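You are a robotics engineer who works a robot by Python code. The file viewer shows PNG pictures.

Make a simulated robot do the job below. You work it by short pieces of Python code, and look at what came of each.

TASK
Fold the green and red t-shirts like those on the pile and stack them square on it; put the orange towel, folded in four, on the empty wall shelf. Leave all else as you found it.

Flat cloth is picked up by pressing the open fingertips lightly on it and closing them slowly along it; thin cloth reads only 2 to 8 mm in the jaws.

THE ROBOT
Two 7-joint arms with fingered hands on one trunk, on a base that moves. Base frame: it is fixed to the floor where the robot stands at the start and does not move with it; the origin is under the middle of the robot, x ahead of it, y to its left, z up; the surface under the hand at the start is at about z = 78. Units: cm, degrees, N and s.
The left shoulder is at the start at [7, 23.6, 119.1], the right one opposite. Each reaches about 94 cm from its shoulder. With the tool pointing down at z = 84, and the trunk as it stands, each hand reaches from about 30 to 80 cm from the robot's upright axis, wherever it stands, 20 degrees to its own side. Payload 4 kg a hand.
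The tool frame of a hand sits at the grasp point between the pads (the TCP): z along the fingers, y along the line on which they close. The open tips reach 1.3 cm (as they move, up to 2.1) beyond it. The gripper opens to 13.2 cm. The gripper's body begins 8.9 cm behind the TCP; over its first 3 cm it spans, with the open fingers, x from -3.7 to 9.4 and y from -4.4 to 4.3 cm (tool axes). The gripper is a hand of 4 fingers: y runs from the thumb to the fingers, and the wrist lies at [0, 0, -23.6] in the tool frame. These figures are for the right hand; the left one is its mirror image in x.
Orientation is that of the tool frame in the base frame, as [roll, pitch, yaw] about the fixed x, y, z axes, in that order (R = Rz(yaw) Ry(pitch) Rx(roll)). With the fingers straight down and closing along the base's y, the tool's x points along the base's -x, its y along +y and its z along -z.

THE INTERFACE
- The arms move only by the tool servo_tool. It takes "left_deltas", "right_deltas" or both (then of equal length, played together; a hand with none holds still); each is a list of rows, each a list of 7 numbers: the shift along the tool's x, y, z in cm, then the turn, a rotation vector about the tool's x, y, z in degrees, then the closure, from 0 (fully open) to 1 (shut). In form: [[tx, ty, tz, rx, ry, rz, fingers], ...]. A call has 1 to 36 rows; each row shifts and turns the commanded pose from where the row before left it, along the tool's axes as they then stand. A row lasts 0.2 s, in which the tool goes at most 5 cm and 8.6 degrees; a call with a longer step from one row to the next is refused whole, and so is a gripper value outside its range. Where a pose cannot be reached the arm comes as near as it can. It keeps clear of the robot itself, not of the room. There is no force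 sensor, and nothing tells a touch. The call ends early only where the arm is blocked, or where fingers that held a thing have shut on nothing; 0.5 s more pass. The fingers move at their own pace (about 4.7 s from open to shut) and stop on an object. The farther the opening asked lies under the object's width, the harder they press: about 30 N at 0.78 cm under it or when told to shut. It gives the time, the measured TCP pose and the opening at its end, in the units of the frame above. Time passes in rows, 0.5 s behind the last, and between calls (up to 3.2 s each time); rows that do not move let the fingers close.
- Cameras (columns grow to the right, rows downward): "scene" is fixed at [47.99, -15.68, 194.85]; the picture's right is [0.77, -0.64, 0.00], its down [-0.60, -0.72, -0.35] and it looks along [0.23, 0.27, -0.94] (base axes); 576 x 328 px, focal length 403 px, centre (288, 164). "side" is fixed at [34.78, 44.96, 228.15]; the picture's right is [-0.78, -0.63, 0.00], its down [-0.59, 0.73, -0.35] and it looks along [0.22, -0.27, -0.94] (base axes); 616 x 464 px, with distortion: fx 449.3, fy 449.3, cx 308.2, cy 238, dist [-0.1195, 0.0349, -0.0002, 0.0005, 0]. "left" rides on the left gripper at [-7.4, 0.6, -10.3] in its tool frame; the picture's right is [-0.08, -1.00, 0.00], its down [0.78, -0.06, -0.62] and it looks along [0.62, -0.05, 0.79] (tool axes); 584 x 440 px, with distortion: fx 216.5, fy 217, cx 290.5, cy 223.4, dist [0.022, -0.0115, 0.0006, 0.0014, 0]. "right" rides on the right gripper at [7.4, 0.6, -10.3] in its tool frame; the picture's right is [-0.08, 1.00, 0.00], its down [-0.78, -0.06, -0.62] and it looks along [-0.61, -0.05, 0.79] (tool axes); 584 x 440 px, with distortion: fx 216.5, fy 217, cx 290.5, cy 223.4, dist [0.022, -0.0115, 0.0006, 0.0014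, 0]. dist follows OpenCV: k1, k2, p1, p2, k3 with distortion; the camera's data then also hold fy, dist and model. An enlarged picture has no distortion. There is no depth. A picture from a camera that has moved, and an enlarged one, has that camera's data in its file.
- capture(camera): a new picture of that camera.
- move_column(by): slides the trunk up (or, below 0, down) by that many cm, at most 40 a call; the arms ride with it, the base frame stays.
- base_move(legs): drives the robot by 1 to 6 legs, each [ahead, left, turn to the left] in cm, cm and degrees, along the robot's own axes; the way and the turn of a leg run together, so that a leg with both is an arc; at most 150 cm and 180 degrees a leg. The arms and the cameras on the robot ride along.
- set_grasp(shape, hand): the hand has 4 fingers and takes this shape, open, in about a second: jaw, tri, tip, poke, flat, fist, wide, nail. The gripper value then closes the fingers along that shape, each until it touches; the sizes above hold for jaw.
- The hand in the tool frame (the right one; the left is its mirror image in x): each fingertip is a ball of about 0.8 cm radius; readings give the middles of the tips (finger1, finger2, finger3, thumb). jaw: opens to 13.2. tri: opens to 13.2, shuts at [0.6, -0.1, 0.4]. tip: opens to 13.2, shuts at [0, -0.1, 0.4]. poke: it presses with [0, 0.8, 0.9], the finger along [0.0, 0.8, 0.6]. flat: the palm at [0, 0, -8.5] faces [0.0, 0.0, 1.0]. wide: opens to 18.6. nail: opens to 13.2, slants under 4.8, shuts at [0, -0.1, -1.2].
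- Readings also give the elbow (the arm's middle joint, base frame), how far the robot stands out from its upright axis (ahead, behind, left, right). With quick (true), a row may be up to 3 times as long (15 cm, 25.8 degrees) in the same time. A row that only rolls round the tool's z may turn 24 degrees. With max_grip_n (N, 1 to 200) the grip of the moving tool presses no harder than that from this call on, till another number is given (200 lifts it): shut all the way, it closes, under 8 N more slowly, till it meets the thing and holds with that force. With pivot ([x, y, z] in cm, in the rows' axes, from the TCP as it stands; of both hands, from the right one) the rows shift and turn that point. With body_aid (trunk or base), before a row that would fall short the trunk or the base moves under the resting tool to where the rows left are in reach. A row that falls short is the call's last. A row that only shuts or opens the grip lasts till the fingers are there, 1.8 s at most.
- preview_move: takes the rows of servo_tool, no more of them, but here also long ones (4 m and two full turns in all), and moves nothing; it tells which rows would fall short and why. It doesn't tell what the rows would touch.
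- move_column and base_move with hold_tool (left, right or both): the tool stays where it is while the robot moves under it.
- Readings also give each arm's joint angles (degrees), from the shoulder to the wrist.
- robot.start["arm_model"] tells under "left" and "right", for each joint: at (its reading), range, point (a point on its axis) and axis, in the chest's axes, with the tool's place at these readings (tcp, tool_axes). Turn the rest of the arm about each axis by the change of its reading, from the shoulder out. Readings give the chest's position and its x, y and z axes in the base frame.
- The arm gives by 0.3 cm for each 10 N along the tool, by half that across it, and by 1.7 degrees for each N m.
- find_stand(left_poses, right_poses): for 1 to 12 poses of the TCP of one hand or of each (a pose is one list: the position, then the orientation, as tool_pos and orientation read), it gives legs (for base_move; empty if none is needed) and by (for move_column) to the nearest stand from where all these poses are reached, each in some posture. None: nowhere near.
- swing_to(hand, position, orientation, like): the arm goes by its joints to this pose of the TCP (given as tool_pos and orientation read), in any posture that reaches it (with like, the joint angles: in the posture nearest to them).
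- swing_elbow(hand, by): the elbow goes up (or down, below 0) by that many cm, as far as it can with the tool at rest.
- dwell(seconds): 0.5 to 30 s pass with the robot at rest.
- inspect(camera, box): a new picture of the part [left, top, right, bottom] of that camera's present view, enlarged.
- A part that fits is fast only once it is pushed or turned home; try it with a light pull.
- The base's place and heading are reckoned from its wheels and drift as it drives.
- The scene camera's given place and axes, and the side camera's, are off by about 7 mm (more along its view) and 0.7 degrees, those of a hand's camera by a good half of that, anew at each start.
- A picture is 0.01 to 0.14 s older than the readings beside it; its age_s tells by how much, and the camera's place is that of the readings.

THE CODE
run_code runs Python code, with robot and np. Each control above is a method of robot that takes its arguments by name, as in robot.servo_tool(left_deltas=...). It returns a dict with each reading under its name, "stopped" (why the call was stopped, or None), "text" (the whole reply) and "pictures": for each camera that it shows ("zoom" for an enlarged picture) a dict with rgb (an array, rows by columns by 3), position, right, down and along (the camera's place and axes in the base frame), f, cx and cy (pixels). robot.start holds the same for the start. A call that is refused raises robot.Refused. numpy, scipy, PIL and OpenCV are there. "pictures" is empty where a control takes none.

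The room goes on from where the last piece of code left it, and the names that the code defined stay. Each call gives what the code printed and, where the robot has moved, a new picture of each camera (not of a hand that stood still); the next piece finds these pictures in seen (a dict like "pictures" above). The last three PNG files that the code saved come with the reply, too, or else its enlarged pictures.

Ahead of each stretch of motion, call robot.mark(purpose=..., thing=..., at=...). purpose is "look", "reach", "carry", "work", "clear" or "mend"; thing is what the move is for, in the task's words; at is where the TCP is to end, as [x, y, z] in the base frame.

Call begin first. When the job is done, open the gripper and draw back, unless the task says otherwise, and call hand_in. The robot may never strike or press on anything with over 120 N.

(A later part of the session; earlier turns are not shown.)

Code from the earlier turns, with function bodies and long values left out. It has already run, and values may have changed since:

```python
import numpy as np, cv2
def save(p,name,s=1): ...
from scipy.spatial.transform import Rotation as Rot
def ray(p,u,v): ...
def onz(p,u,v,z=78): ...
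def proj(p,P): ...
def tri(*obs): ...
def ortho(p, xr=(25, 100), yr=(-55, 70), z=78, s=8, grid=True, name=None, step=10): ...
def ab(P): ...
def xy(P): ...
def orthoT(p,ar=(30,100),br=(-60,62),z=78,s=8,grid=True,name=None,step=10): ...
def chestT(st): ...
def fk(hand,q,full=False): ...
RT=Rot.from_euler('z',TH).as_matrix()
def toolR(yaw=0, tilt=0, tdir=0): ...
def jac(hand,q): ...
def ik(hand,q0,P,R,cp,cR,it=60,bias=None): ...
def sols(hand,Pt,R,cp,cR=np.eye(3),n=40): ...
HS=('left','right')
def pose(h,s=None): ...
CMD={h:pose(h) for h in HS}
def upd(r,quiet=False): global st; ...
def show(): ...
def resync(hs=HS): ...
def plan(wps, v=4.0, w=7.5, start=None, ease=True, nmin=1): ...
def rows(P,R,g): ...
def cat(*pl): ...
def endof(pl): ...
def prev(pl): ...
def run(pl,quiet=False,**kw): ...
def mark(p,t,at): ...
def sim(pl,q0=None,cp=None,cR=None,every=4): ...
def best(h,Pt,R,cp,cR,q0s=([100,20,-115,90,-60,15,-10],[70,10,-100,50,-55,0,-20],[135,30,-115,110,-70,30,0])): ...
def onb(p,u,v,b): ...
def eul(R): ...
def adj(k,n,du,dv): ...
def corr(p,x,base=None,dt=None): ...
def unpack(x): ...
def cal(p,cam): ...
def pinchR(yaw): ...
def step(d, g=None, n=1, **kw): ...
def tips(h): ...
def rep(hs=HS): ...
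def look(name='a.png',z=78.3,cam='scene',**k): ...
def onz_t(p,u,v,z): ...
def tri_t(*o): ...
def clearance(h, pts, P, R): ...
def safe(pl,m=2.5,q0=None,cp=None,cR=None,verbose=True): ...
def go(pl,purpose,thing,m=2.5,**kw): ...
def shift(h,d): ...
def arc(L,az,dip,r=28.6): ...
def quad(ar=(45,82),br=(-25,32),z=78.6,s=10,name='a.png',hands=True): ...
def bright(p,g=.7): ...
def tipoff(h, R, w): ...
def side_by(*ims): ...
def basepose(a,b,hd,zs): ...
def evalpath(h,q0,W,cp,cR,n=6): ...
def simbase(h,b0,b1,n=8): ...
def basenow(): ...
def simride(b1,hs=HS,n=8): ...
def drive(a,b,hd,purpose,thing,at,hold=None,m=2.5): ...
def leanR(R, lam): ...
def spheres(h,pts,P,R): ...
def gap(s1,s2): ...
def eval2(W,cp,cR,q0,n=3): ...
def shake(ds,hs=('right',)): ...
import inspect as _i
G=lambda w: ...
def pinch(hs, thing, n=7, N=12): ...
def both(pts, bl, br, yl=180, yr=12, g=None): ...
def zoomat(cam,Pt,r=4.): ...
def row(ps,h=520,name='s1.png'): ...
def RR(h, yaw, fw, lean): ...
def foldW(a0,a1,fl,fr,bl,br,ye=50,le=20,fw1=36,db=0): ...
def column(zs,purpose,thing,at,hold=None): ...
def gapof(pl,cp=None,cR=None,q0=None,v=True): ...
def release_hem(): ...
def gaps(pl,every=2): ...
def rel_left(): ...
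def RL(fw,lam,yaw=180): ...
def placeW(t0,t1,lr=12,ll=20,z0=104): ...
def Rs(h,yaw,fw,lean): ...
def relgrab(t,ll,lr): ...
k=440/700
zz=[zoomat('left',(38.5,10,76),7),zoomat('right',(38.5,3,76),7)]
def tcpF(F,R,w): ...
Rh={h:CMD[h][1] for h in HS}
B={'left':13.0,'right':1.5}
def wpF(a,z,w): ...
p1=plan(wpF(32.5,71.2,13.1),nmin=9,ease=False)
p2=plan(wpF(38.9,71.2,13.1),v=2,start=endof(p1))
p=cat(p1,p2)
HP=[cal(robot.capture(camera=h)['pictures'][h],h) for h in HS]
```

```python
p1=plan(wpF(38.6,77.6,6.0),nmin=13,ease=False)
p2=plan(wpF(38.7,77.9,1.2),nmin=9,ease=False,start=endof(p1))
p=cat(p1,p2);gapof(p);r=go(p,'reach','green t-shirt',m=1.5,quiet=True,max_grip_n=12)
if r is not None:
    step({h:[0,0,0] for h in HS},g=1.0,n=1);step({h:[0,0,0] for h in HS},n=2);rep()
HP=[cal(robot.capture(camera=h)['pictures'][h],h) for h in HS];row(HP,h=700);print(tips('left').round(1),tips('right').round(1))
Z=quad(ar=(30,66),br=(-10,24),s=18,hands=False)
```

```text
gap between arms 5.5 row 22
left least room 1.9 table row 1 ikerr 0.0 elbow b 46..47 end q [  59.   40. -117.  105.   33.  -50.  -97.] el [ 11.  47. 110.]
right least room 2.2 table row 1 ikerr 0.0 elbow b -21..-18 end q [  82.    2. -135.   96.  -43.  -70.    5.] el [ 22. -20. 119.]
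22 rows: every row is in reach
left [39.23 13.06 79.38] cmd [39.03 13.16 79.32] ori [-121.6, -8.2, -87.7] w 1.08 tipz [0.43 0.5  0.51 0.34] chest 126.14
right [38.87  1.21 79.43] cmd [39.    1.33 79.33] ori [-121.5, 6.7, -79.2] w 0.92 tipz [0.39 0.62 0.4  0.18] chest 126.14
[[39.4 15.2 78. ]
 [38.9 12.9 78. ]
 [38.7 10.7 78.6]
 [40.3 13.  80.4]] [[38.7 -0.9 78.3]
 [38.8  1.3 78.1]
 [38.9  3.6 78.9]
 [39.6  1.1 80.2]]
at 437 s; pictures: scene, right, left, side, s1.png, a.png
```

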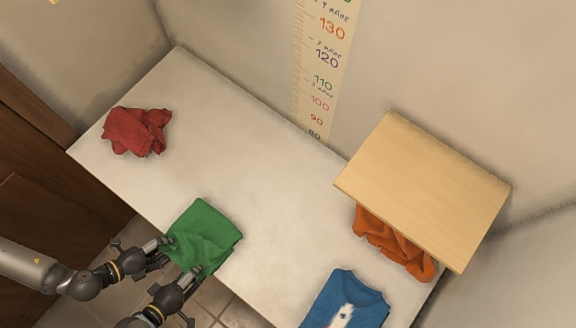

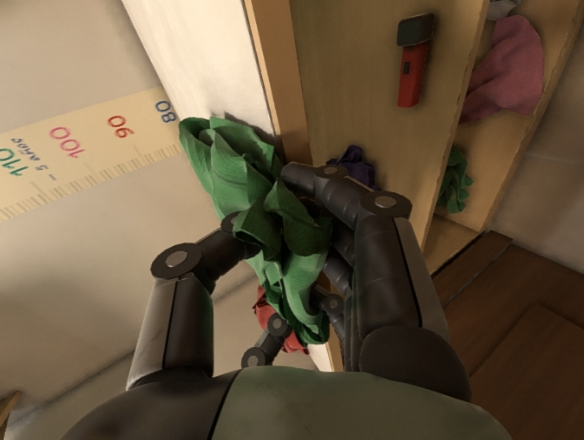

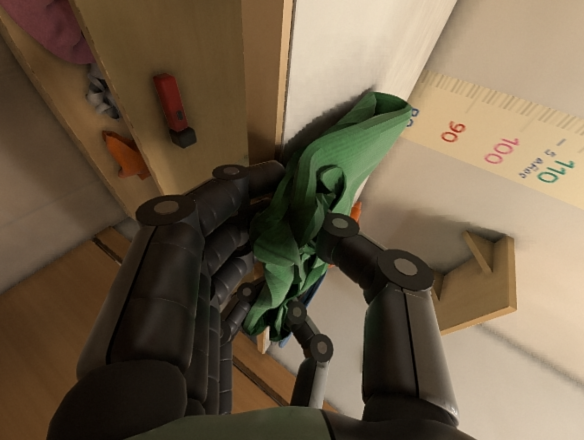

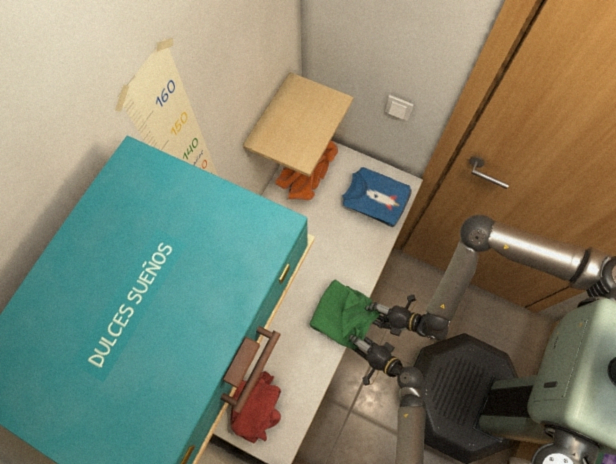

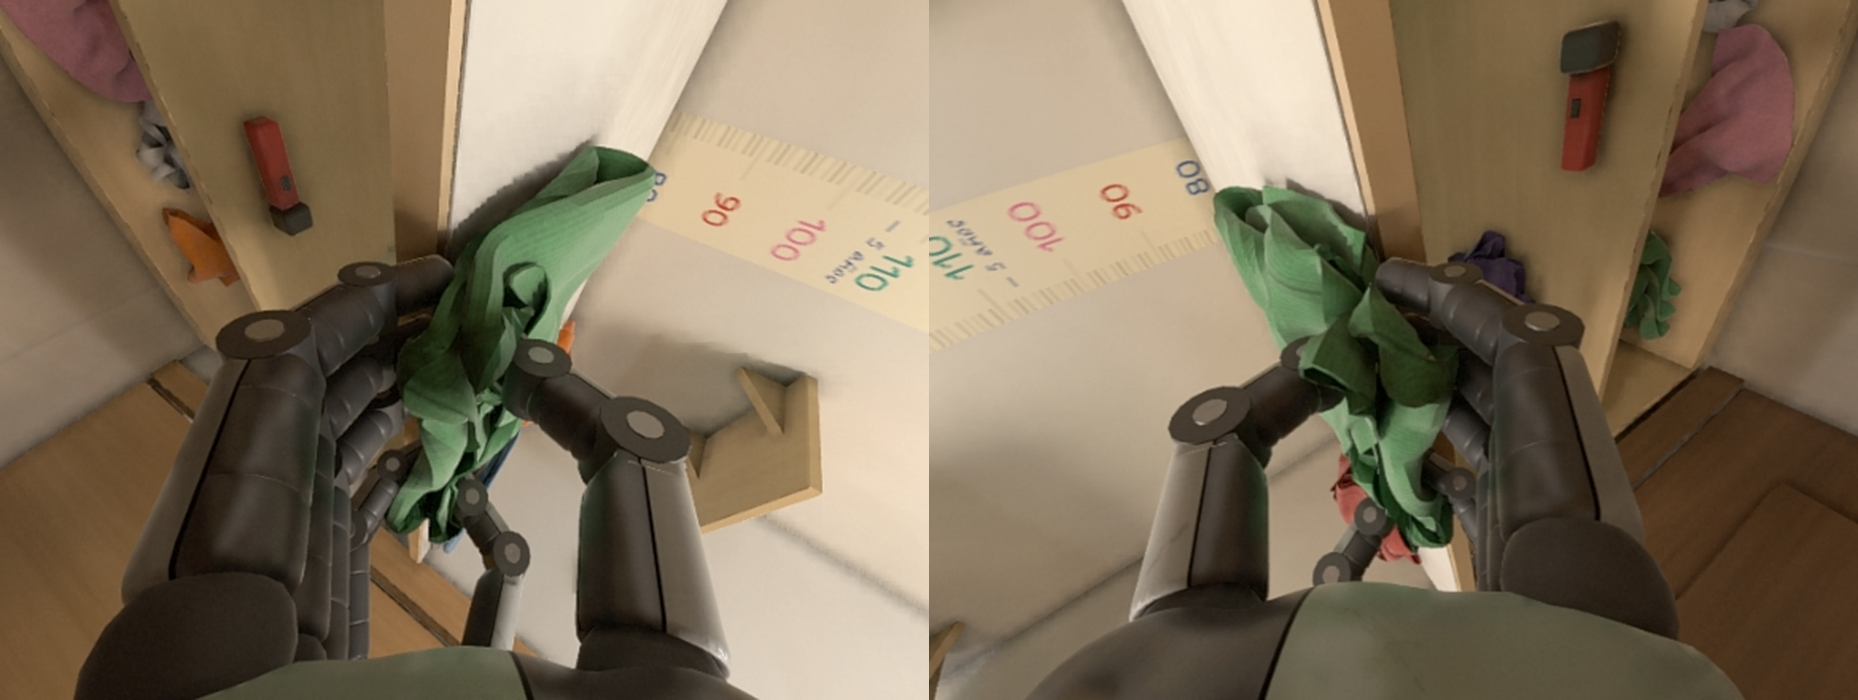

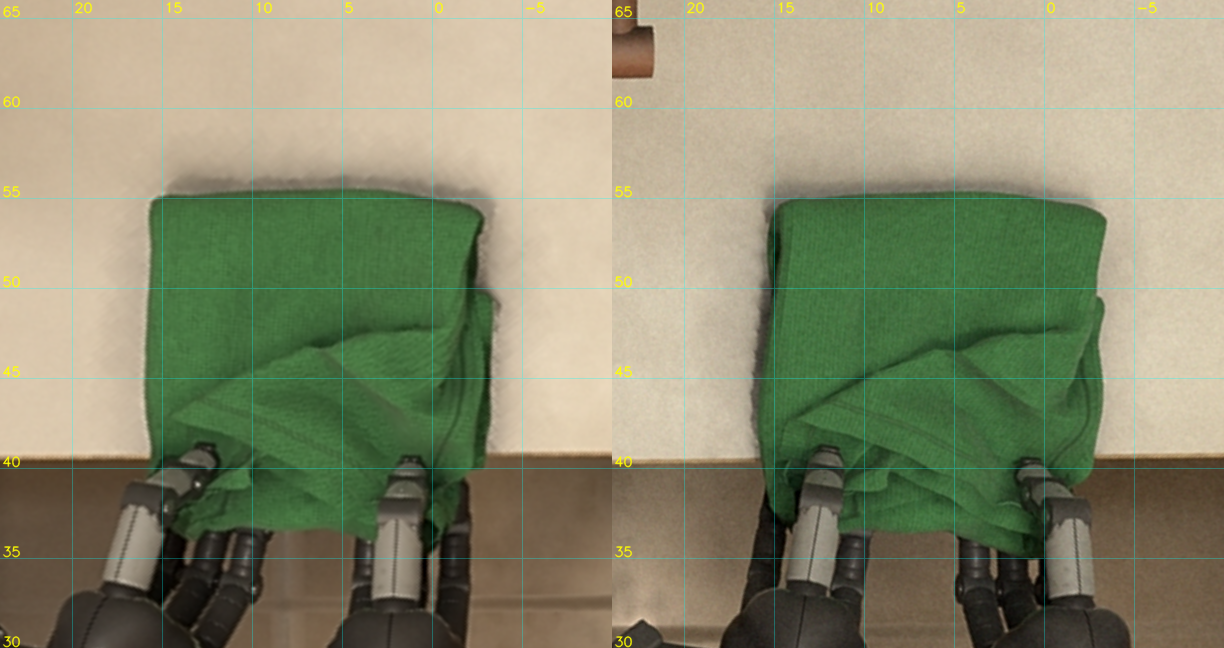

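```python
pl=plan({'left':[((41.5,13.2,85),Rs('left',175,52,9),None),((47,13.0,94),Rs('left',176,38,9),None),((50,12.8,101),Rs('left',177,28,9),None)],
         'right':[((41.4,1.3,85),Rs('right',175,52,6),None),((46.9,1.1,94),Rs('right',176,38,3),None),((49.9,0.9,101),Rs('right',177,28,0),None)]},v=2.2)
gapof(pl);r=go(pl,'carry','green t-shirt',m=2)
row([zoomat('left',pose('left')[0]+[0,-4,-4],10),zoomat('right',pose('right')[0]+[0,4,-4],10)],h=700)
row([zoomat('scene',(50,7,93),16),zoomat('side',(50,7,93),16)],h=560,name='s2.png')
```

```text
gap between arms 4.7 row 13
left least room 5.7 table row 1 ikerr 0.0 elbow b 41..49 end q [ 84.  30. -76.  86. -75. -22. -43.] el [ 19.  41. 124.]
right least room 5.9 table row 1 ikerr 0.0 elbow b -26..-22 end q [ 101.    9. -102.   76.  -73.  -13.  -20.] el [ 22. -23. 132.]
13 rows: every row is in reach
left P [ 50.17  12.75 101.03] cmd [ 50.   12.8 101. ] z [ 0.46 -0.17 -0.87] y [-0.88  0.01 -0.47] w 0.78 q [ 86.  30. -79.  87. -74. -20. -42.] el [ 19.  41. 125.]
right P [ 49.72   0.74 101.08] cmd [ 49.9   0.9 101. ] z [ 0.47 -0.03 -0.88] y [-0.88  0.05 -0.47] w 0.87 q [ 102.   10. -103.   78.  -73.  -13.  -19.] el [ 22. -23. 133.]
t 439.9 chest [-18.94, -0.94, 126.28] base [-19.67, -1.19, 11.7] out [73.0, 29.0, 46.0, 34.0]
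at 441 s; pictures: scene, right, left, side, s1.png, s2.png
```

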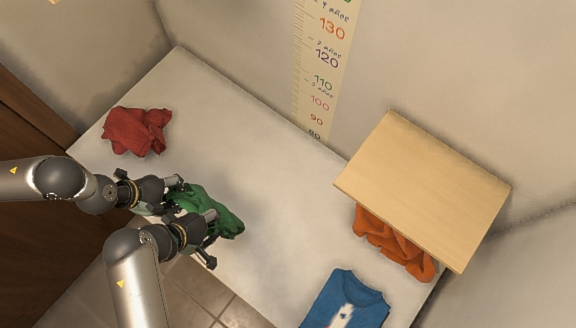

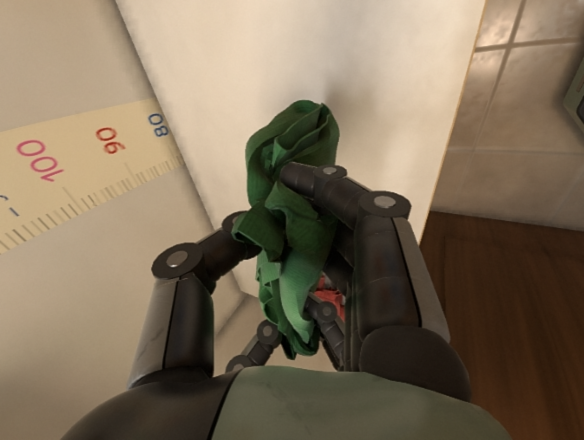

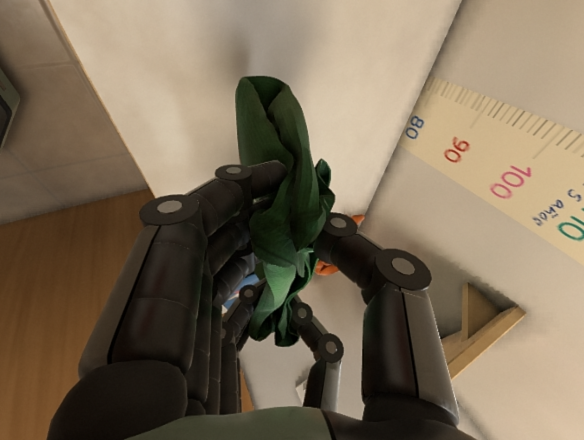

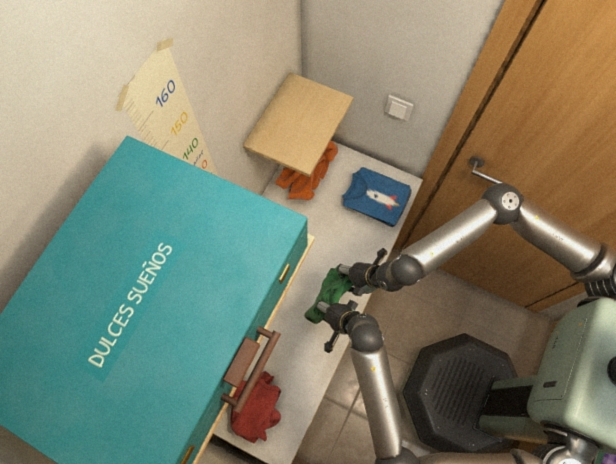

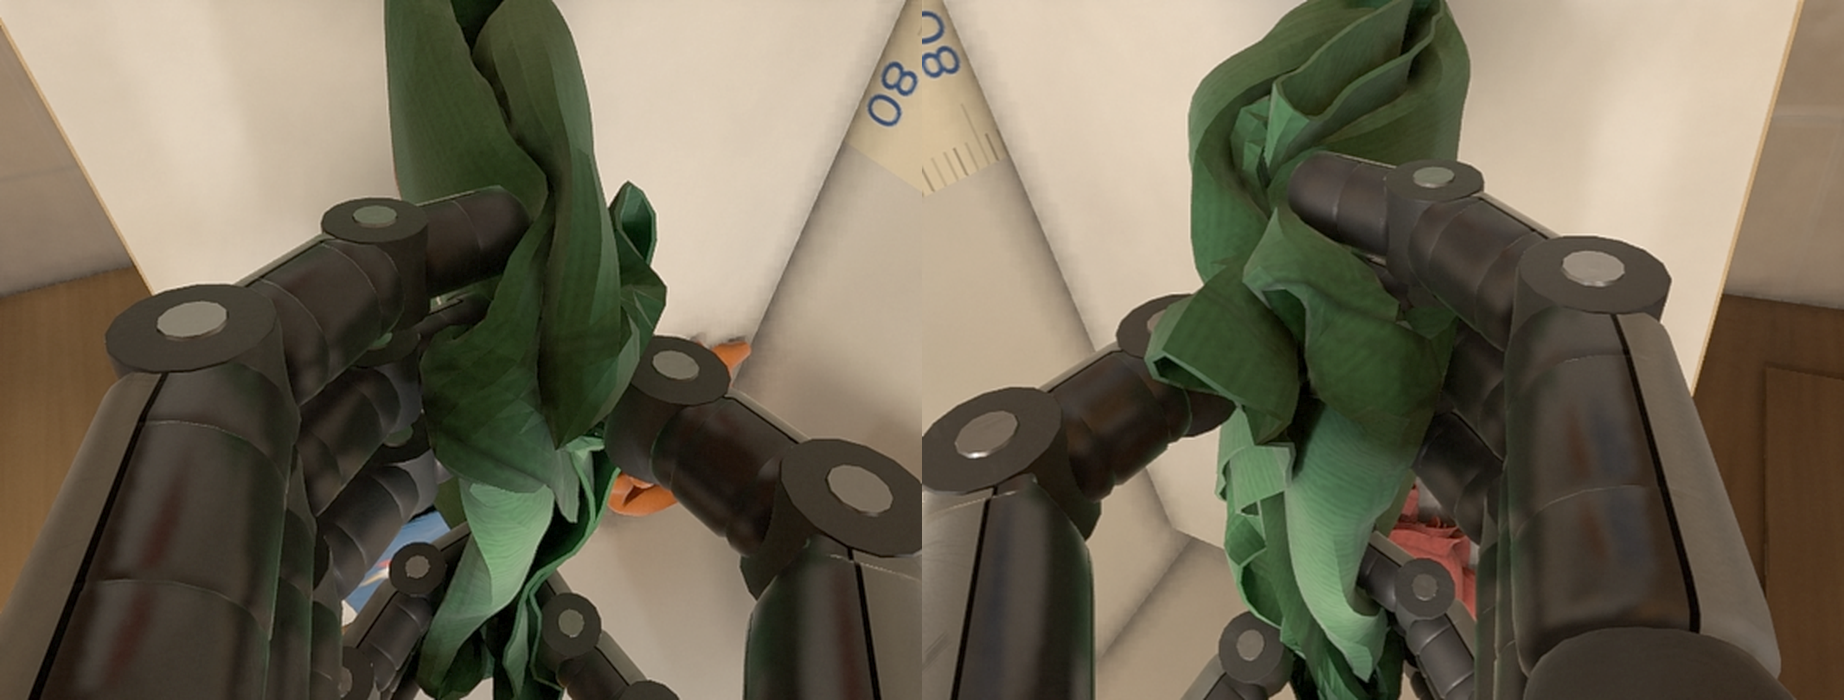

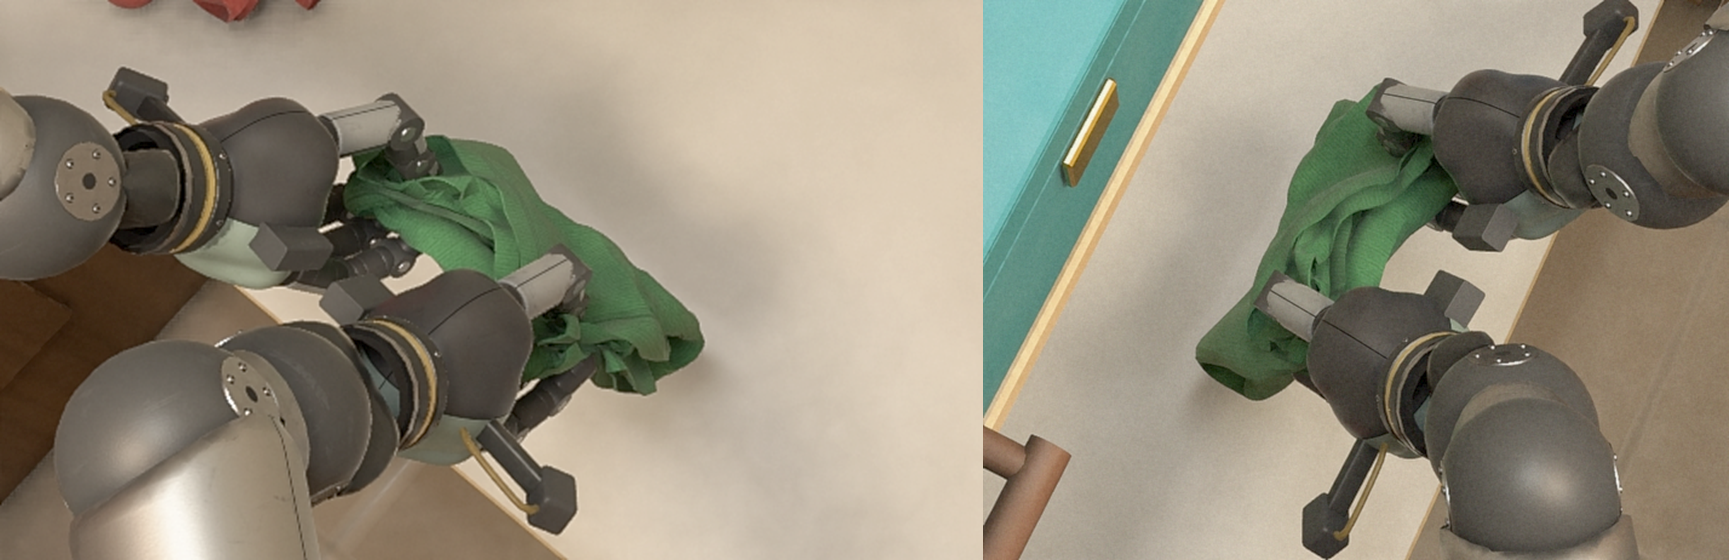

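```python
def relpose(P,R,b1,b0):
    # the pose that, riding with the base from b0 to b1, ends at (P,R)
    Rz=lambda d:Rot.from_euler('z',d,degrees=True).as_matrix()
    M=Rz(b0[2]-b1[2]);return M@(np.array(P,float)-[b1[0],b1[1],0])+[b0[0],b0[1],0],M@R
BP={'left':-31.1,'right':-43.1};LAM={'left':24,'right':17}
b0=basenow()
for b1 in ((1,6,-27),(-1,4,-24),(2,9,-30),(-2,7,-30),(-4,3,-22)):
    E={h:relpose((45,BP[h]+3,101.5),RL(8,LAM[h]),b1,b0) for h in HS}
    pl=plan({h:[(E[h][0],E[h][1],None)] for h in HS},v=3)
    q=sim(pl,every=0);cp,cR=basepose(*b1,126.2)
    W={h:[((45,BP[h]+3,101.5),RL(8,LAM[h])),((44.5,BP[h],98),RL(8,LAM[h])),((54,BP[h],94),RL(12,LAM[h])),((60,BP[h],84),RL(15,LAM[h])),((64,BP[h],84),RL(22,LAM[h]))] for h in HS}
    o=eval2(W,cp,cR,q);print(b1,E['left'][0].round(0),o[0],round(o[1],2),round(o[2],1),'\n   ',evalpath('right',q['right'],W['right'],cp,cR)[4:],q['right'].round(0),o[3]['right'].round(0),o[3]['left'].round(0))
```

```text
(1, 6, -27) [ 35.  -8. 102.] (np.float64(2.9277389080328957), 'rightwall') 0.01 3.7 
    (array([ 26.31, -35.95, 122.31]), np.float64(-46.373725361869724), np.float64(-35.9477126559233)) [ 110.   30. -109.   98.  -83.   -3.  -51.] [  86.    8. -118.   46.  -50.   -7.  -73.] [ 74.   6. -92.  57. -47. -25. -23.]
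(-1, 4, -24) [ 36.  -8. 102.] (np.float64(1.725566605801201), 'rightwall') 0.01 3.7 
    (array([ 26.38, -36.74, 122.32]), np.float64(-47.57594529466169), np.float64(-36.74065358664111)) [ 110.   30. -110.   98.  -84.   -2.  -48.] [  86.    8. -119.   46.  -50.   -7.  -71.] [ 73.   4. -90.  53. -47. -23. -28.]
(2, 9, -30) [ 36.  -8. 101.] (np.float64(3.5992886534095687), 'switch') 0.01 3.7 
    (array([ 26.01, -32.57, 121.64]), np.float64(-43.69693670422661), np.float64(-32.57165851095756)) [ 110.   29. -110.   95.  -81.   -2.  -56.] [  85.    5. -119.   40.  -48.   -3.  -77.] [ 74.   5. -92.  56. -48. -26. -20.]
(-2, 7, -30) [ 39.  -4. 101.] (np.float64(3.5992886534095687), 'switch') 0.09 2.7 
    (array([ 24.92, -25.48, 117.6 ]), np.float64(-42.96515518492134), np.float64(-25.280186635383092)) [ 109.   22. -111.   87.  -80.   -0.  -57.] [  79.  -12. -147.   13.  -40.   24.  -64.] [ 73.   8. -89.  52. -47. -23. -27.]
(-4, 3, -22) [ 38.  -8. 102.] (np.float64(2.112959472941557), 'rightwall') 0.01 3.7 
    (array([ 25.76, -34.13, 121.12]), np.float64(-47.188827162946865), np.float64(-34.129205370131174)) [ 109.   28. -110.   93.  -84.   -2.  -49.] [  84.    4. -120.   34.  -50.   -2.  -73.] [ 74.  -0. -90.  43. -45. -18. -34.]
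at 441 s; pictures: none, as the robot has not moved
```

```python
b1=(2,9,-30)
E={h:relpose((45,BP[h]+3.5,101.5),RL(8,LAM[h]),b1,b0) for h in HS}
pl=plan({h:[(E[h][0],E[h][1],None)] for h in HS},v=2.5,w=5)
# keep the grips the same distance apart on the way
d0=np.linalg.norm(pl['left'][0]-pl['right'][0],axis=1);print(d0.round(1))
gapof(pl);r=go(pl,'carry','green t-shirt')
if r is not None and not r['stopped']:
    drive(*b1,'carry','green t-shirt',(45,-27.6,101.5));show()
    Z=quad(ar=(35,72),br=(-55,-15),z=81.4,s=16,hands=False)
```

```text
[11.9 11.8 11.7 11.6 11.6 11.5 11.5 11.6 11.7 11.8 11.9 12. ]
gap between arms 3.7 row 9
left least room 14.9 knob1 row 1 ikerr 0.0 elbow b 29..41 end q [ 85.   9. -76.  94. -84. -21.  20.] el [ 23.  29. 124.]
right least room 14.2 rightwall row 11 ikerr 0.0 elbow b -35..-24 end q [ 110.   29. -110.   96.  -81.   -2.  -55.] el [ 18. -35. 136.]
11 rows: every row is in reach
left P [ 36.1   -7.62 101.5 ] cmd [ 36.01  -7.5  101.5 ] z [ 0.32 -0.28 -0.91] y [-0.85 -0.52 -0.14] w 0.78 q [ 98.  10. -92.  96. -71. -11.  26.] el [ 22.  29. 131.]
right P [ 41.82 -18.07 101.53] cmd [ 41.97 -17.91 101.5 ] z [ 0.26 -0.18 -0.95] y [-0.85 -0.51 -0.14] w 0.62 q [ 118.   26. -123.   99.  -72.    4.  -51.] el [ 17. -34. 140.]
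t 444.5 chest [-18.93, -1.08, 126.26] base [-19.67, -1.19, 11.7] out [66.0, 29.0, 32.0, 45.0]
left riding: room 20.6 highshelf tcp [ 44.4 -27.7 101.9]
right riding: room 8.3 rightwall tcp [ 44.1 -39.6 102. ]
base [  1.82   9.09 -29.1  126.25]
left P [ 45.16 -27.33 101.41] cmd [ 45.16 -27.33 101.41] z [ 0.14 -0.4  -0.91] y [-0.99 -0.04 -0.13] w 0.78 q [ 98.  10. -92.  96. -71. -11.  26.] el [ 51.  12. 131.]
right P [ 45.1  -39.22 101.43] cmd [ 45.1  -39.22 101.43] z [ 0.14 -0.29 -0.95] y [-0.99 -0.03 -0.14] w 0.57 q [ 118.   26. -123.   98.  -72.    4.  -51.] el [ 16. -41. 140.]
t 446.9 chest [0.61, 8.97, 126.25] base [-0.09, 9.27, -17.2] out [66.0, 29.0, 32.0, 45.0]
at 447 s; pictures: scene, right, left, side, a.png
```

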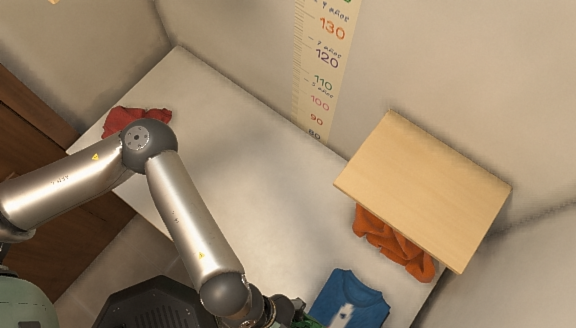

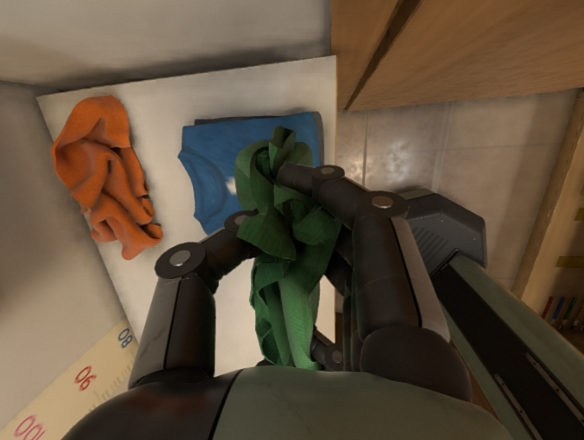

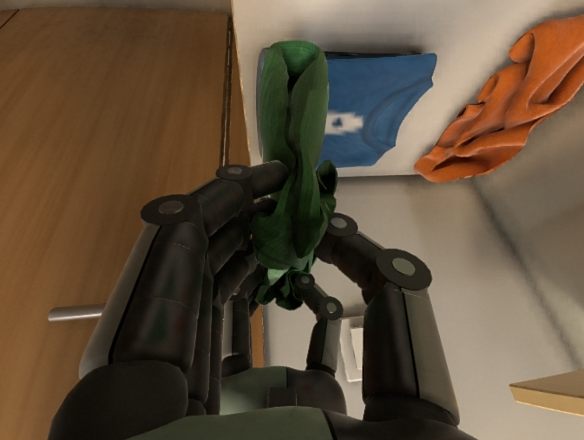

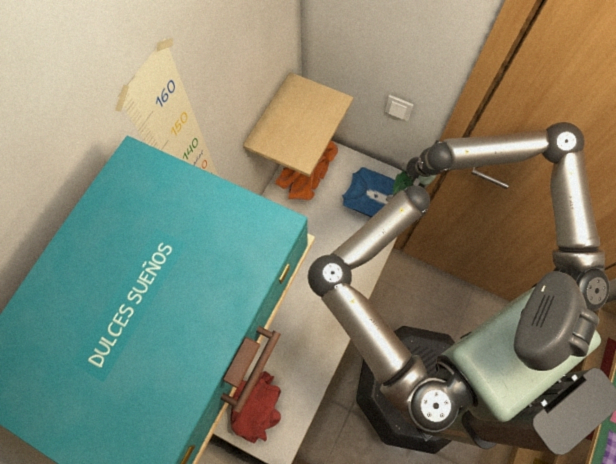

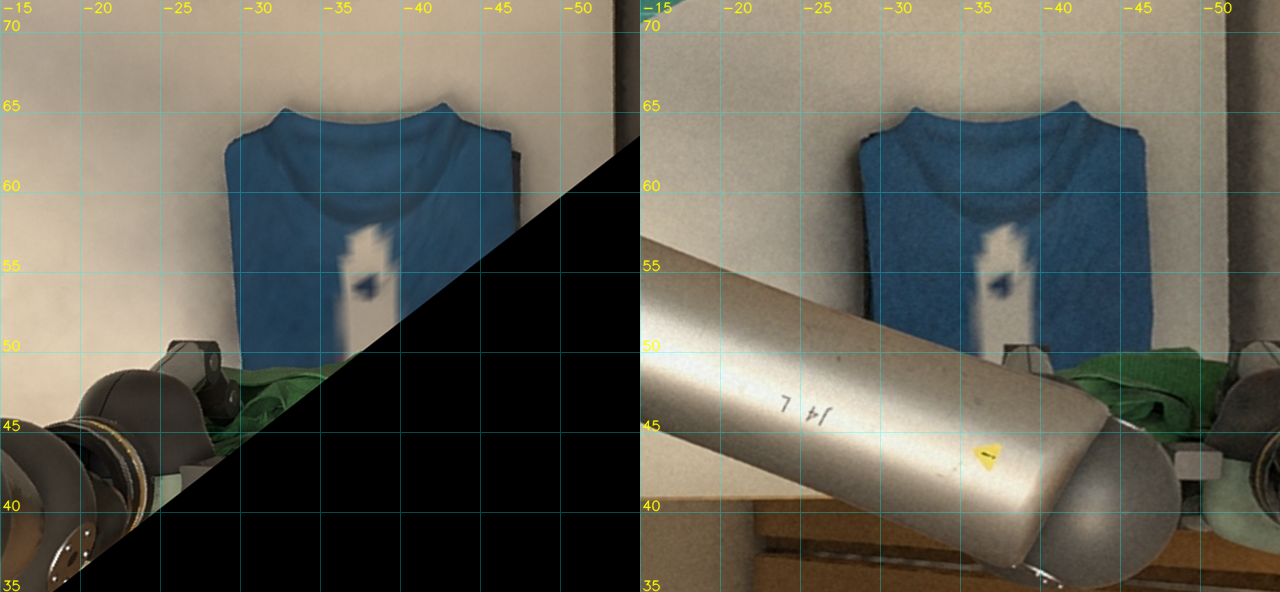

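```python
HP={h:cal(robot.capture(camera=h)['pictures'][h],h) for h in HS}
save(np.hstack([orthoT(HP[h],(35,72),(-56,-18),z=81.4,s=18,step=5) for h in HS]),'a.png')
row([HP['left'],HP['right']],h=700)
for h in HS:
    for nm,Pp in (('bottom centre',(45.2,-33.9,85)),('bL',(45.2,-24.9,85)),('bR',(45.2,-42.9,85))):
        print(h,nm,(proj(HP[h],xy(np.array(Pp)))*700/440).round(0))
```

```text
left bottom centre [431. 195.]
left bL [435.  41.]
left bR [428. 276.]
right bottom centre [486. 339.]
right bL [488. 428.]
right bR [484. 229.]
at 448 s; pictures: a.png, s1.png
```

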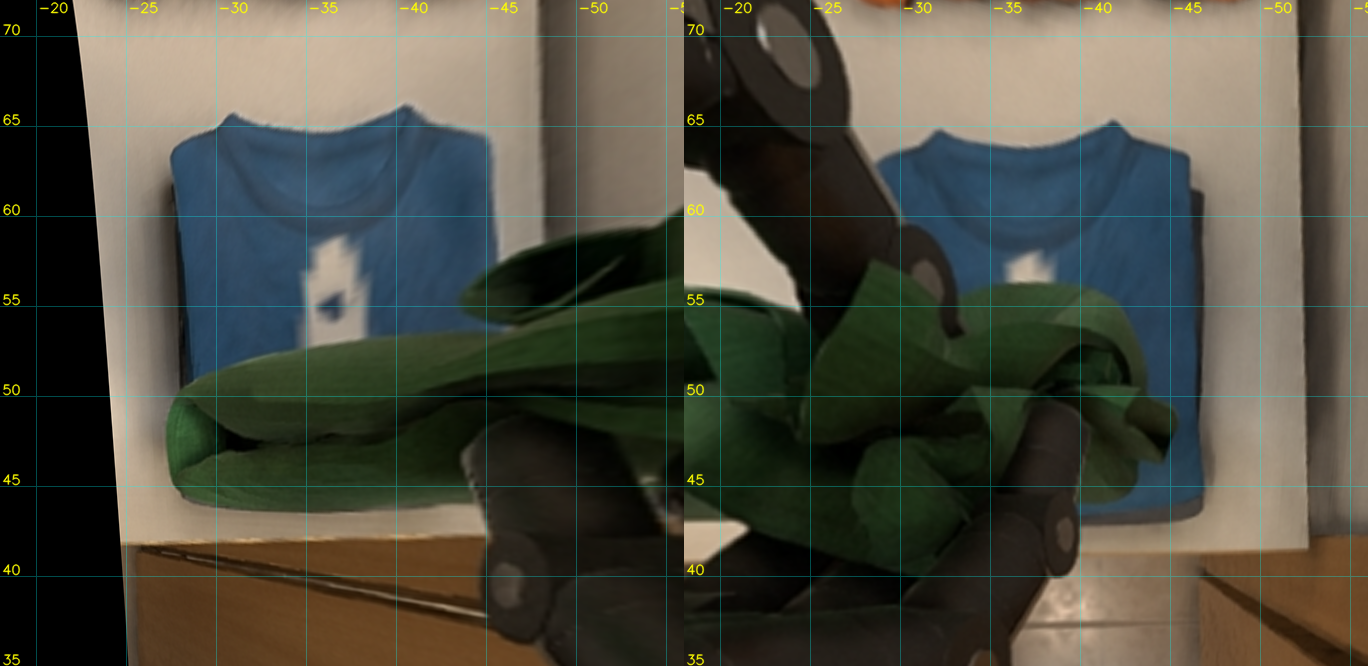

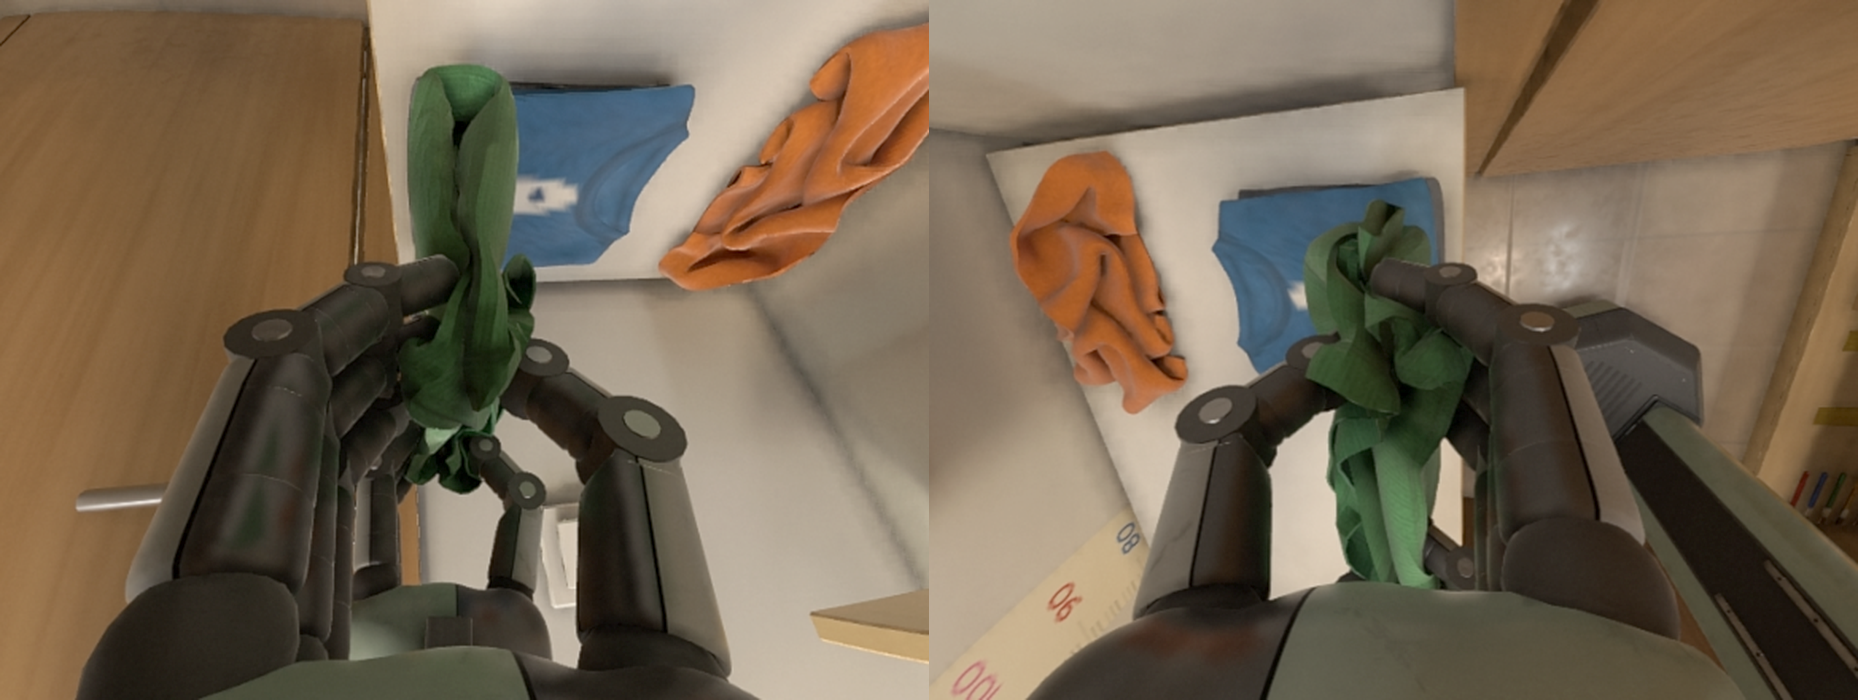

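```python
BP={'left':-29.8,'right':-41.7};LAM={'left':21,'right':14}
def pw(pts): return {h:[((a+(.4 if h=='left' else 0),BP[h],z),RL(t,LAM[h]),None) for a,z,t in pts] for h in HS}
pl=plan(pw([(43.8,100.5,4),(44.3,97.6,0),(51.5,95.3,-6)]),v=1.5,w=4)
pl2=plan(pw([(56.5,90.5,-2),(58.5,85,3)]),v=1.5,w=4,start=endof(pl))
p=cat(pl,pl2);gapof(p);safe(p);prev(p)
r=go(pl,'carry','green t-shirt')
HP={h:cal(robot.capture(camera=h)['pictures'][h],h) for h in HS};row([HP['left'],HP['right']],h=700)
Z=quad(ar=(35,72),br=(-55,-15),z=83,s=16,hands=False)
```

```text
gap between arms 1.2 row 16
left least room 8.1 wallshelf row 16 ikerr 0.0 elbow b 7..10 end q [  84.    2. -104.   53.  -53.    4.   -7.] el [ 49.   7. 122.]
right least room 4.4 switch row 17 ikerr 0.0 elbow b -42..-26 end q [  88.   -7. -141.   26.  -61.   28.  -74.] el [ 29. -27. 122.]
20 rows: every row is in reach
left least room 11.5 wallshelf row 10 ikerr 0.0 elbow b 9..10 end q [ 91.   6. -96.  67. -64.   9.   2.] el [ 50.   9. 127.]
right least room 4.4 switch row 10 ikerr 0.0 elbow b -42..-32 end q [ 104.    3. -133.   52.  -75.   25.  -73.] el [ 27. -32. 133.]
10 rows: every row is in reach
left P [ 51.9  -29.8   95.37] cmd [ 51.9 -29.8  95.3] z [-0.1  -0.36 -0.93] y [-0.99  0.02  0.1 ] w 0.78 q [ 91.   7. -95.  67. -65.   8.   2.] el [ 50.  10. 127.]
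right P [ 51.49 -41.69  95.42] cmd [ 51.5 -41.7  95.3] z [-0.1  -0.24 -0.96] y [-1.    0.01  0.1 ] w 0.57 q [ 105.    5. -131.   54.  -76.   23.  -73.] el [ 26. -32. 133.]
t 450.6 chest [0.6, 9.02, 126.26] base [-0.08, 9.28, -17.2] out [73.0, 29.0, 32.0, 32.0]
at 451 s; pictures: scene, right, left, side, s1.png, a.png
```

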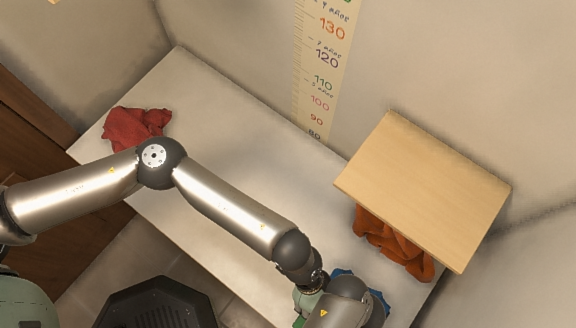

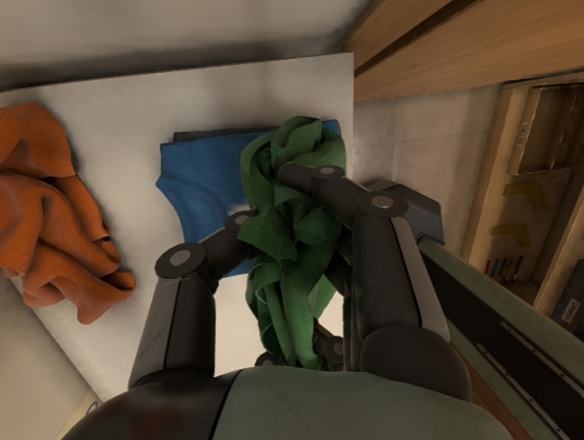

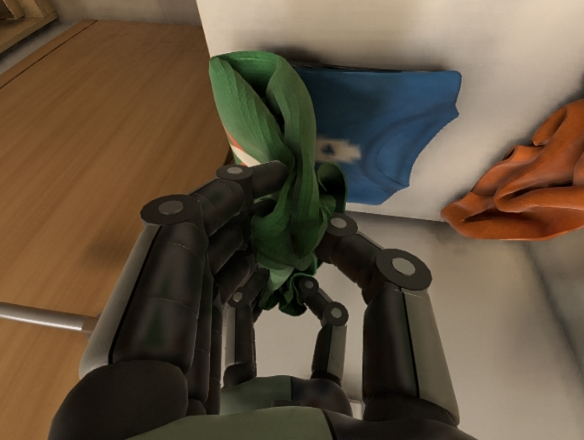

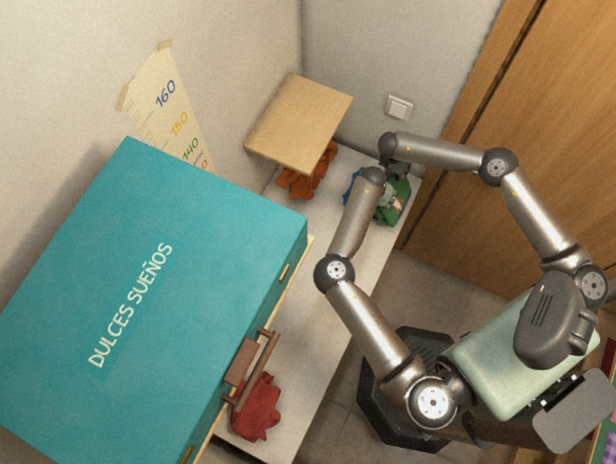

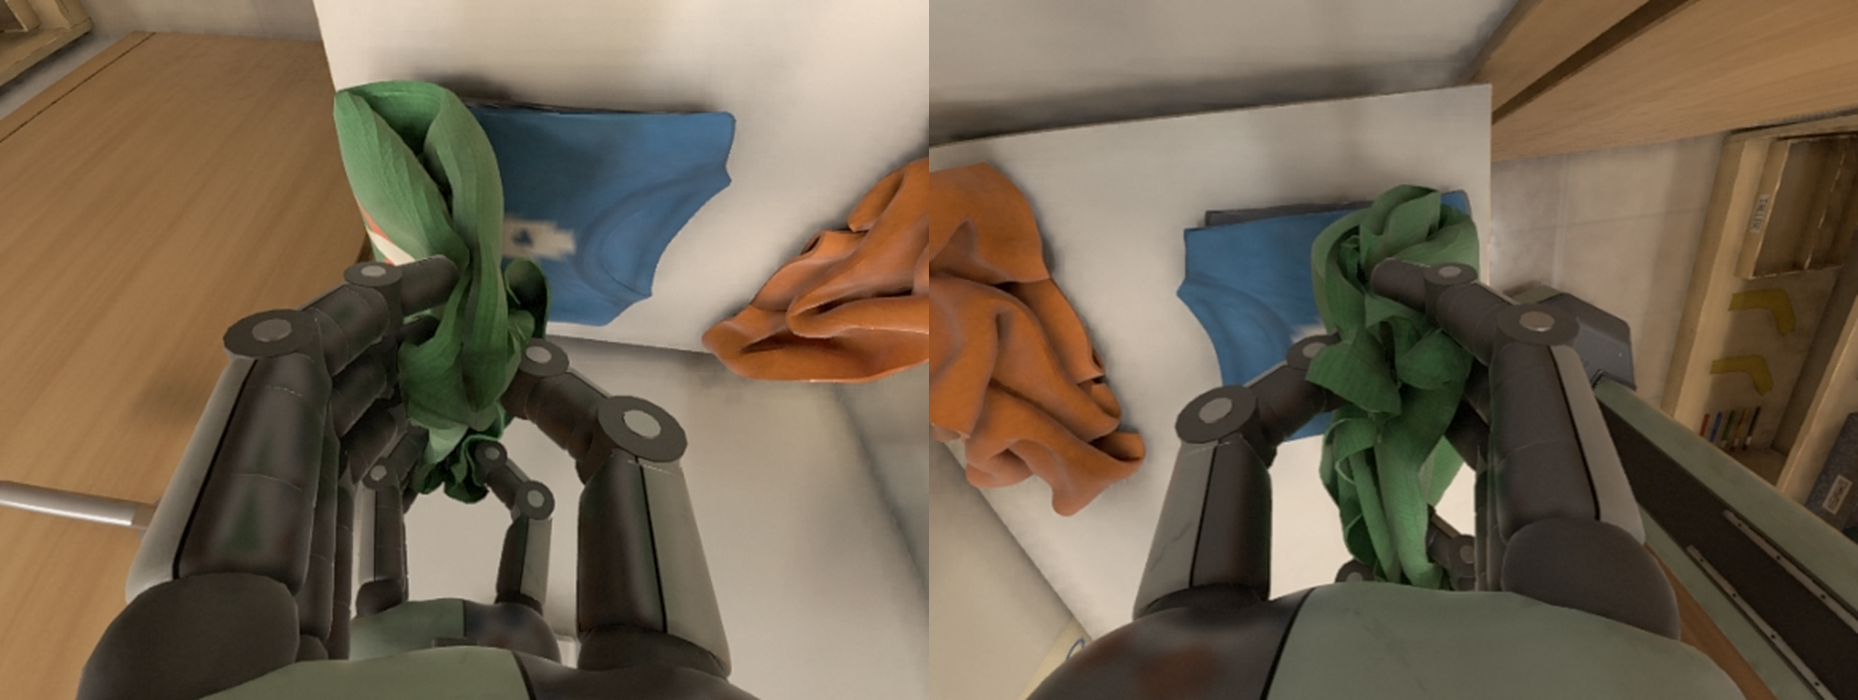

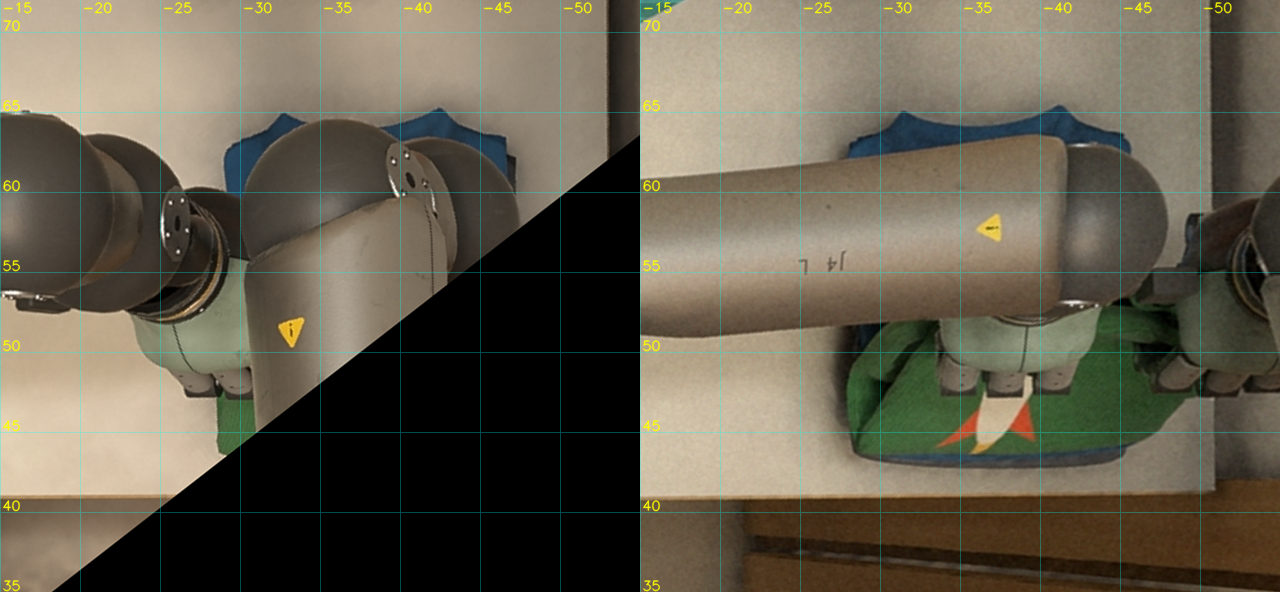

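```python
LAM={'left':25,'right':14}
pl=plan(pw([(56.8,90.3,-2),(59.3,85,4)]),v=1.5,w=4)
gapof(pl);r=go(pl,'carry','green t-shirt')
HP={h:cal(robot.capture(camera=h)['pictures'][h],h) for h in HS};row([HP['left'],HP['right']],h=700)
Z=quad(ar=(35,72),br=(-55,-15),z=83.5,s=16,hands=False)
```

```text
gap between arms 2.3 row 1
left least room 7.9 wallshelf row 7 ikerr 0.0 elbow b 10..10 end q [  82.    6. -102.   57.  -49.    0.   -9.] el [ 50.  10. 121.]
right least room 4.4 switch row 7 ikerr 0.0 elbow b -31..-26 end q [  86.   -9. -142.   22.  -60.   30.  -74.] el [ 30. -26. 121.]
10 rows: every row is in reach
left P [ 59.71 -29.77  85.16] cmd [ 59.7 -29.8  85. ] z [ 0.07 -0.43 -0.9 ] y [-1.   -0.01 -0.07] w 0.81 q [  82.    7. -101.   58.  -50.   -0.   -9.] el [ 50.  10. 121.]
right P [ 59.51 -41.72  85.13] cmd [ 59.3 -41.7  85. ] z [ 0.07 -0.24 -0.97] y [-1.   -0.01 -0.07] w 0.55 q [  87.   -7. -140.   24.  -60.   27.  -75.] el [ 29. -26. 122.]
t 453.6 chest [0.52, 9.03, 126.28] base [-0.08, 9.28, -17.2] out [80.0, 29.0, 32.0, 30.0]
at 454 s; pictures: scene, right, left, side, s1.png, a.png
```

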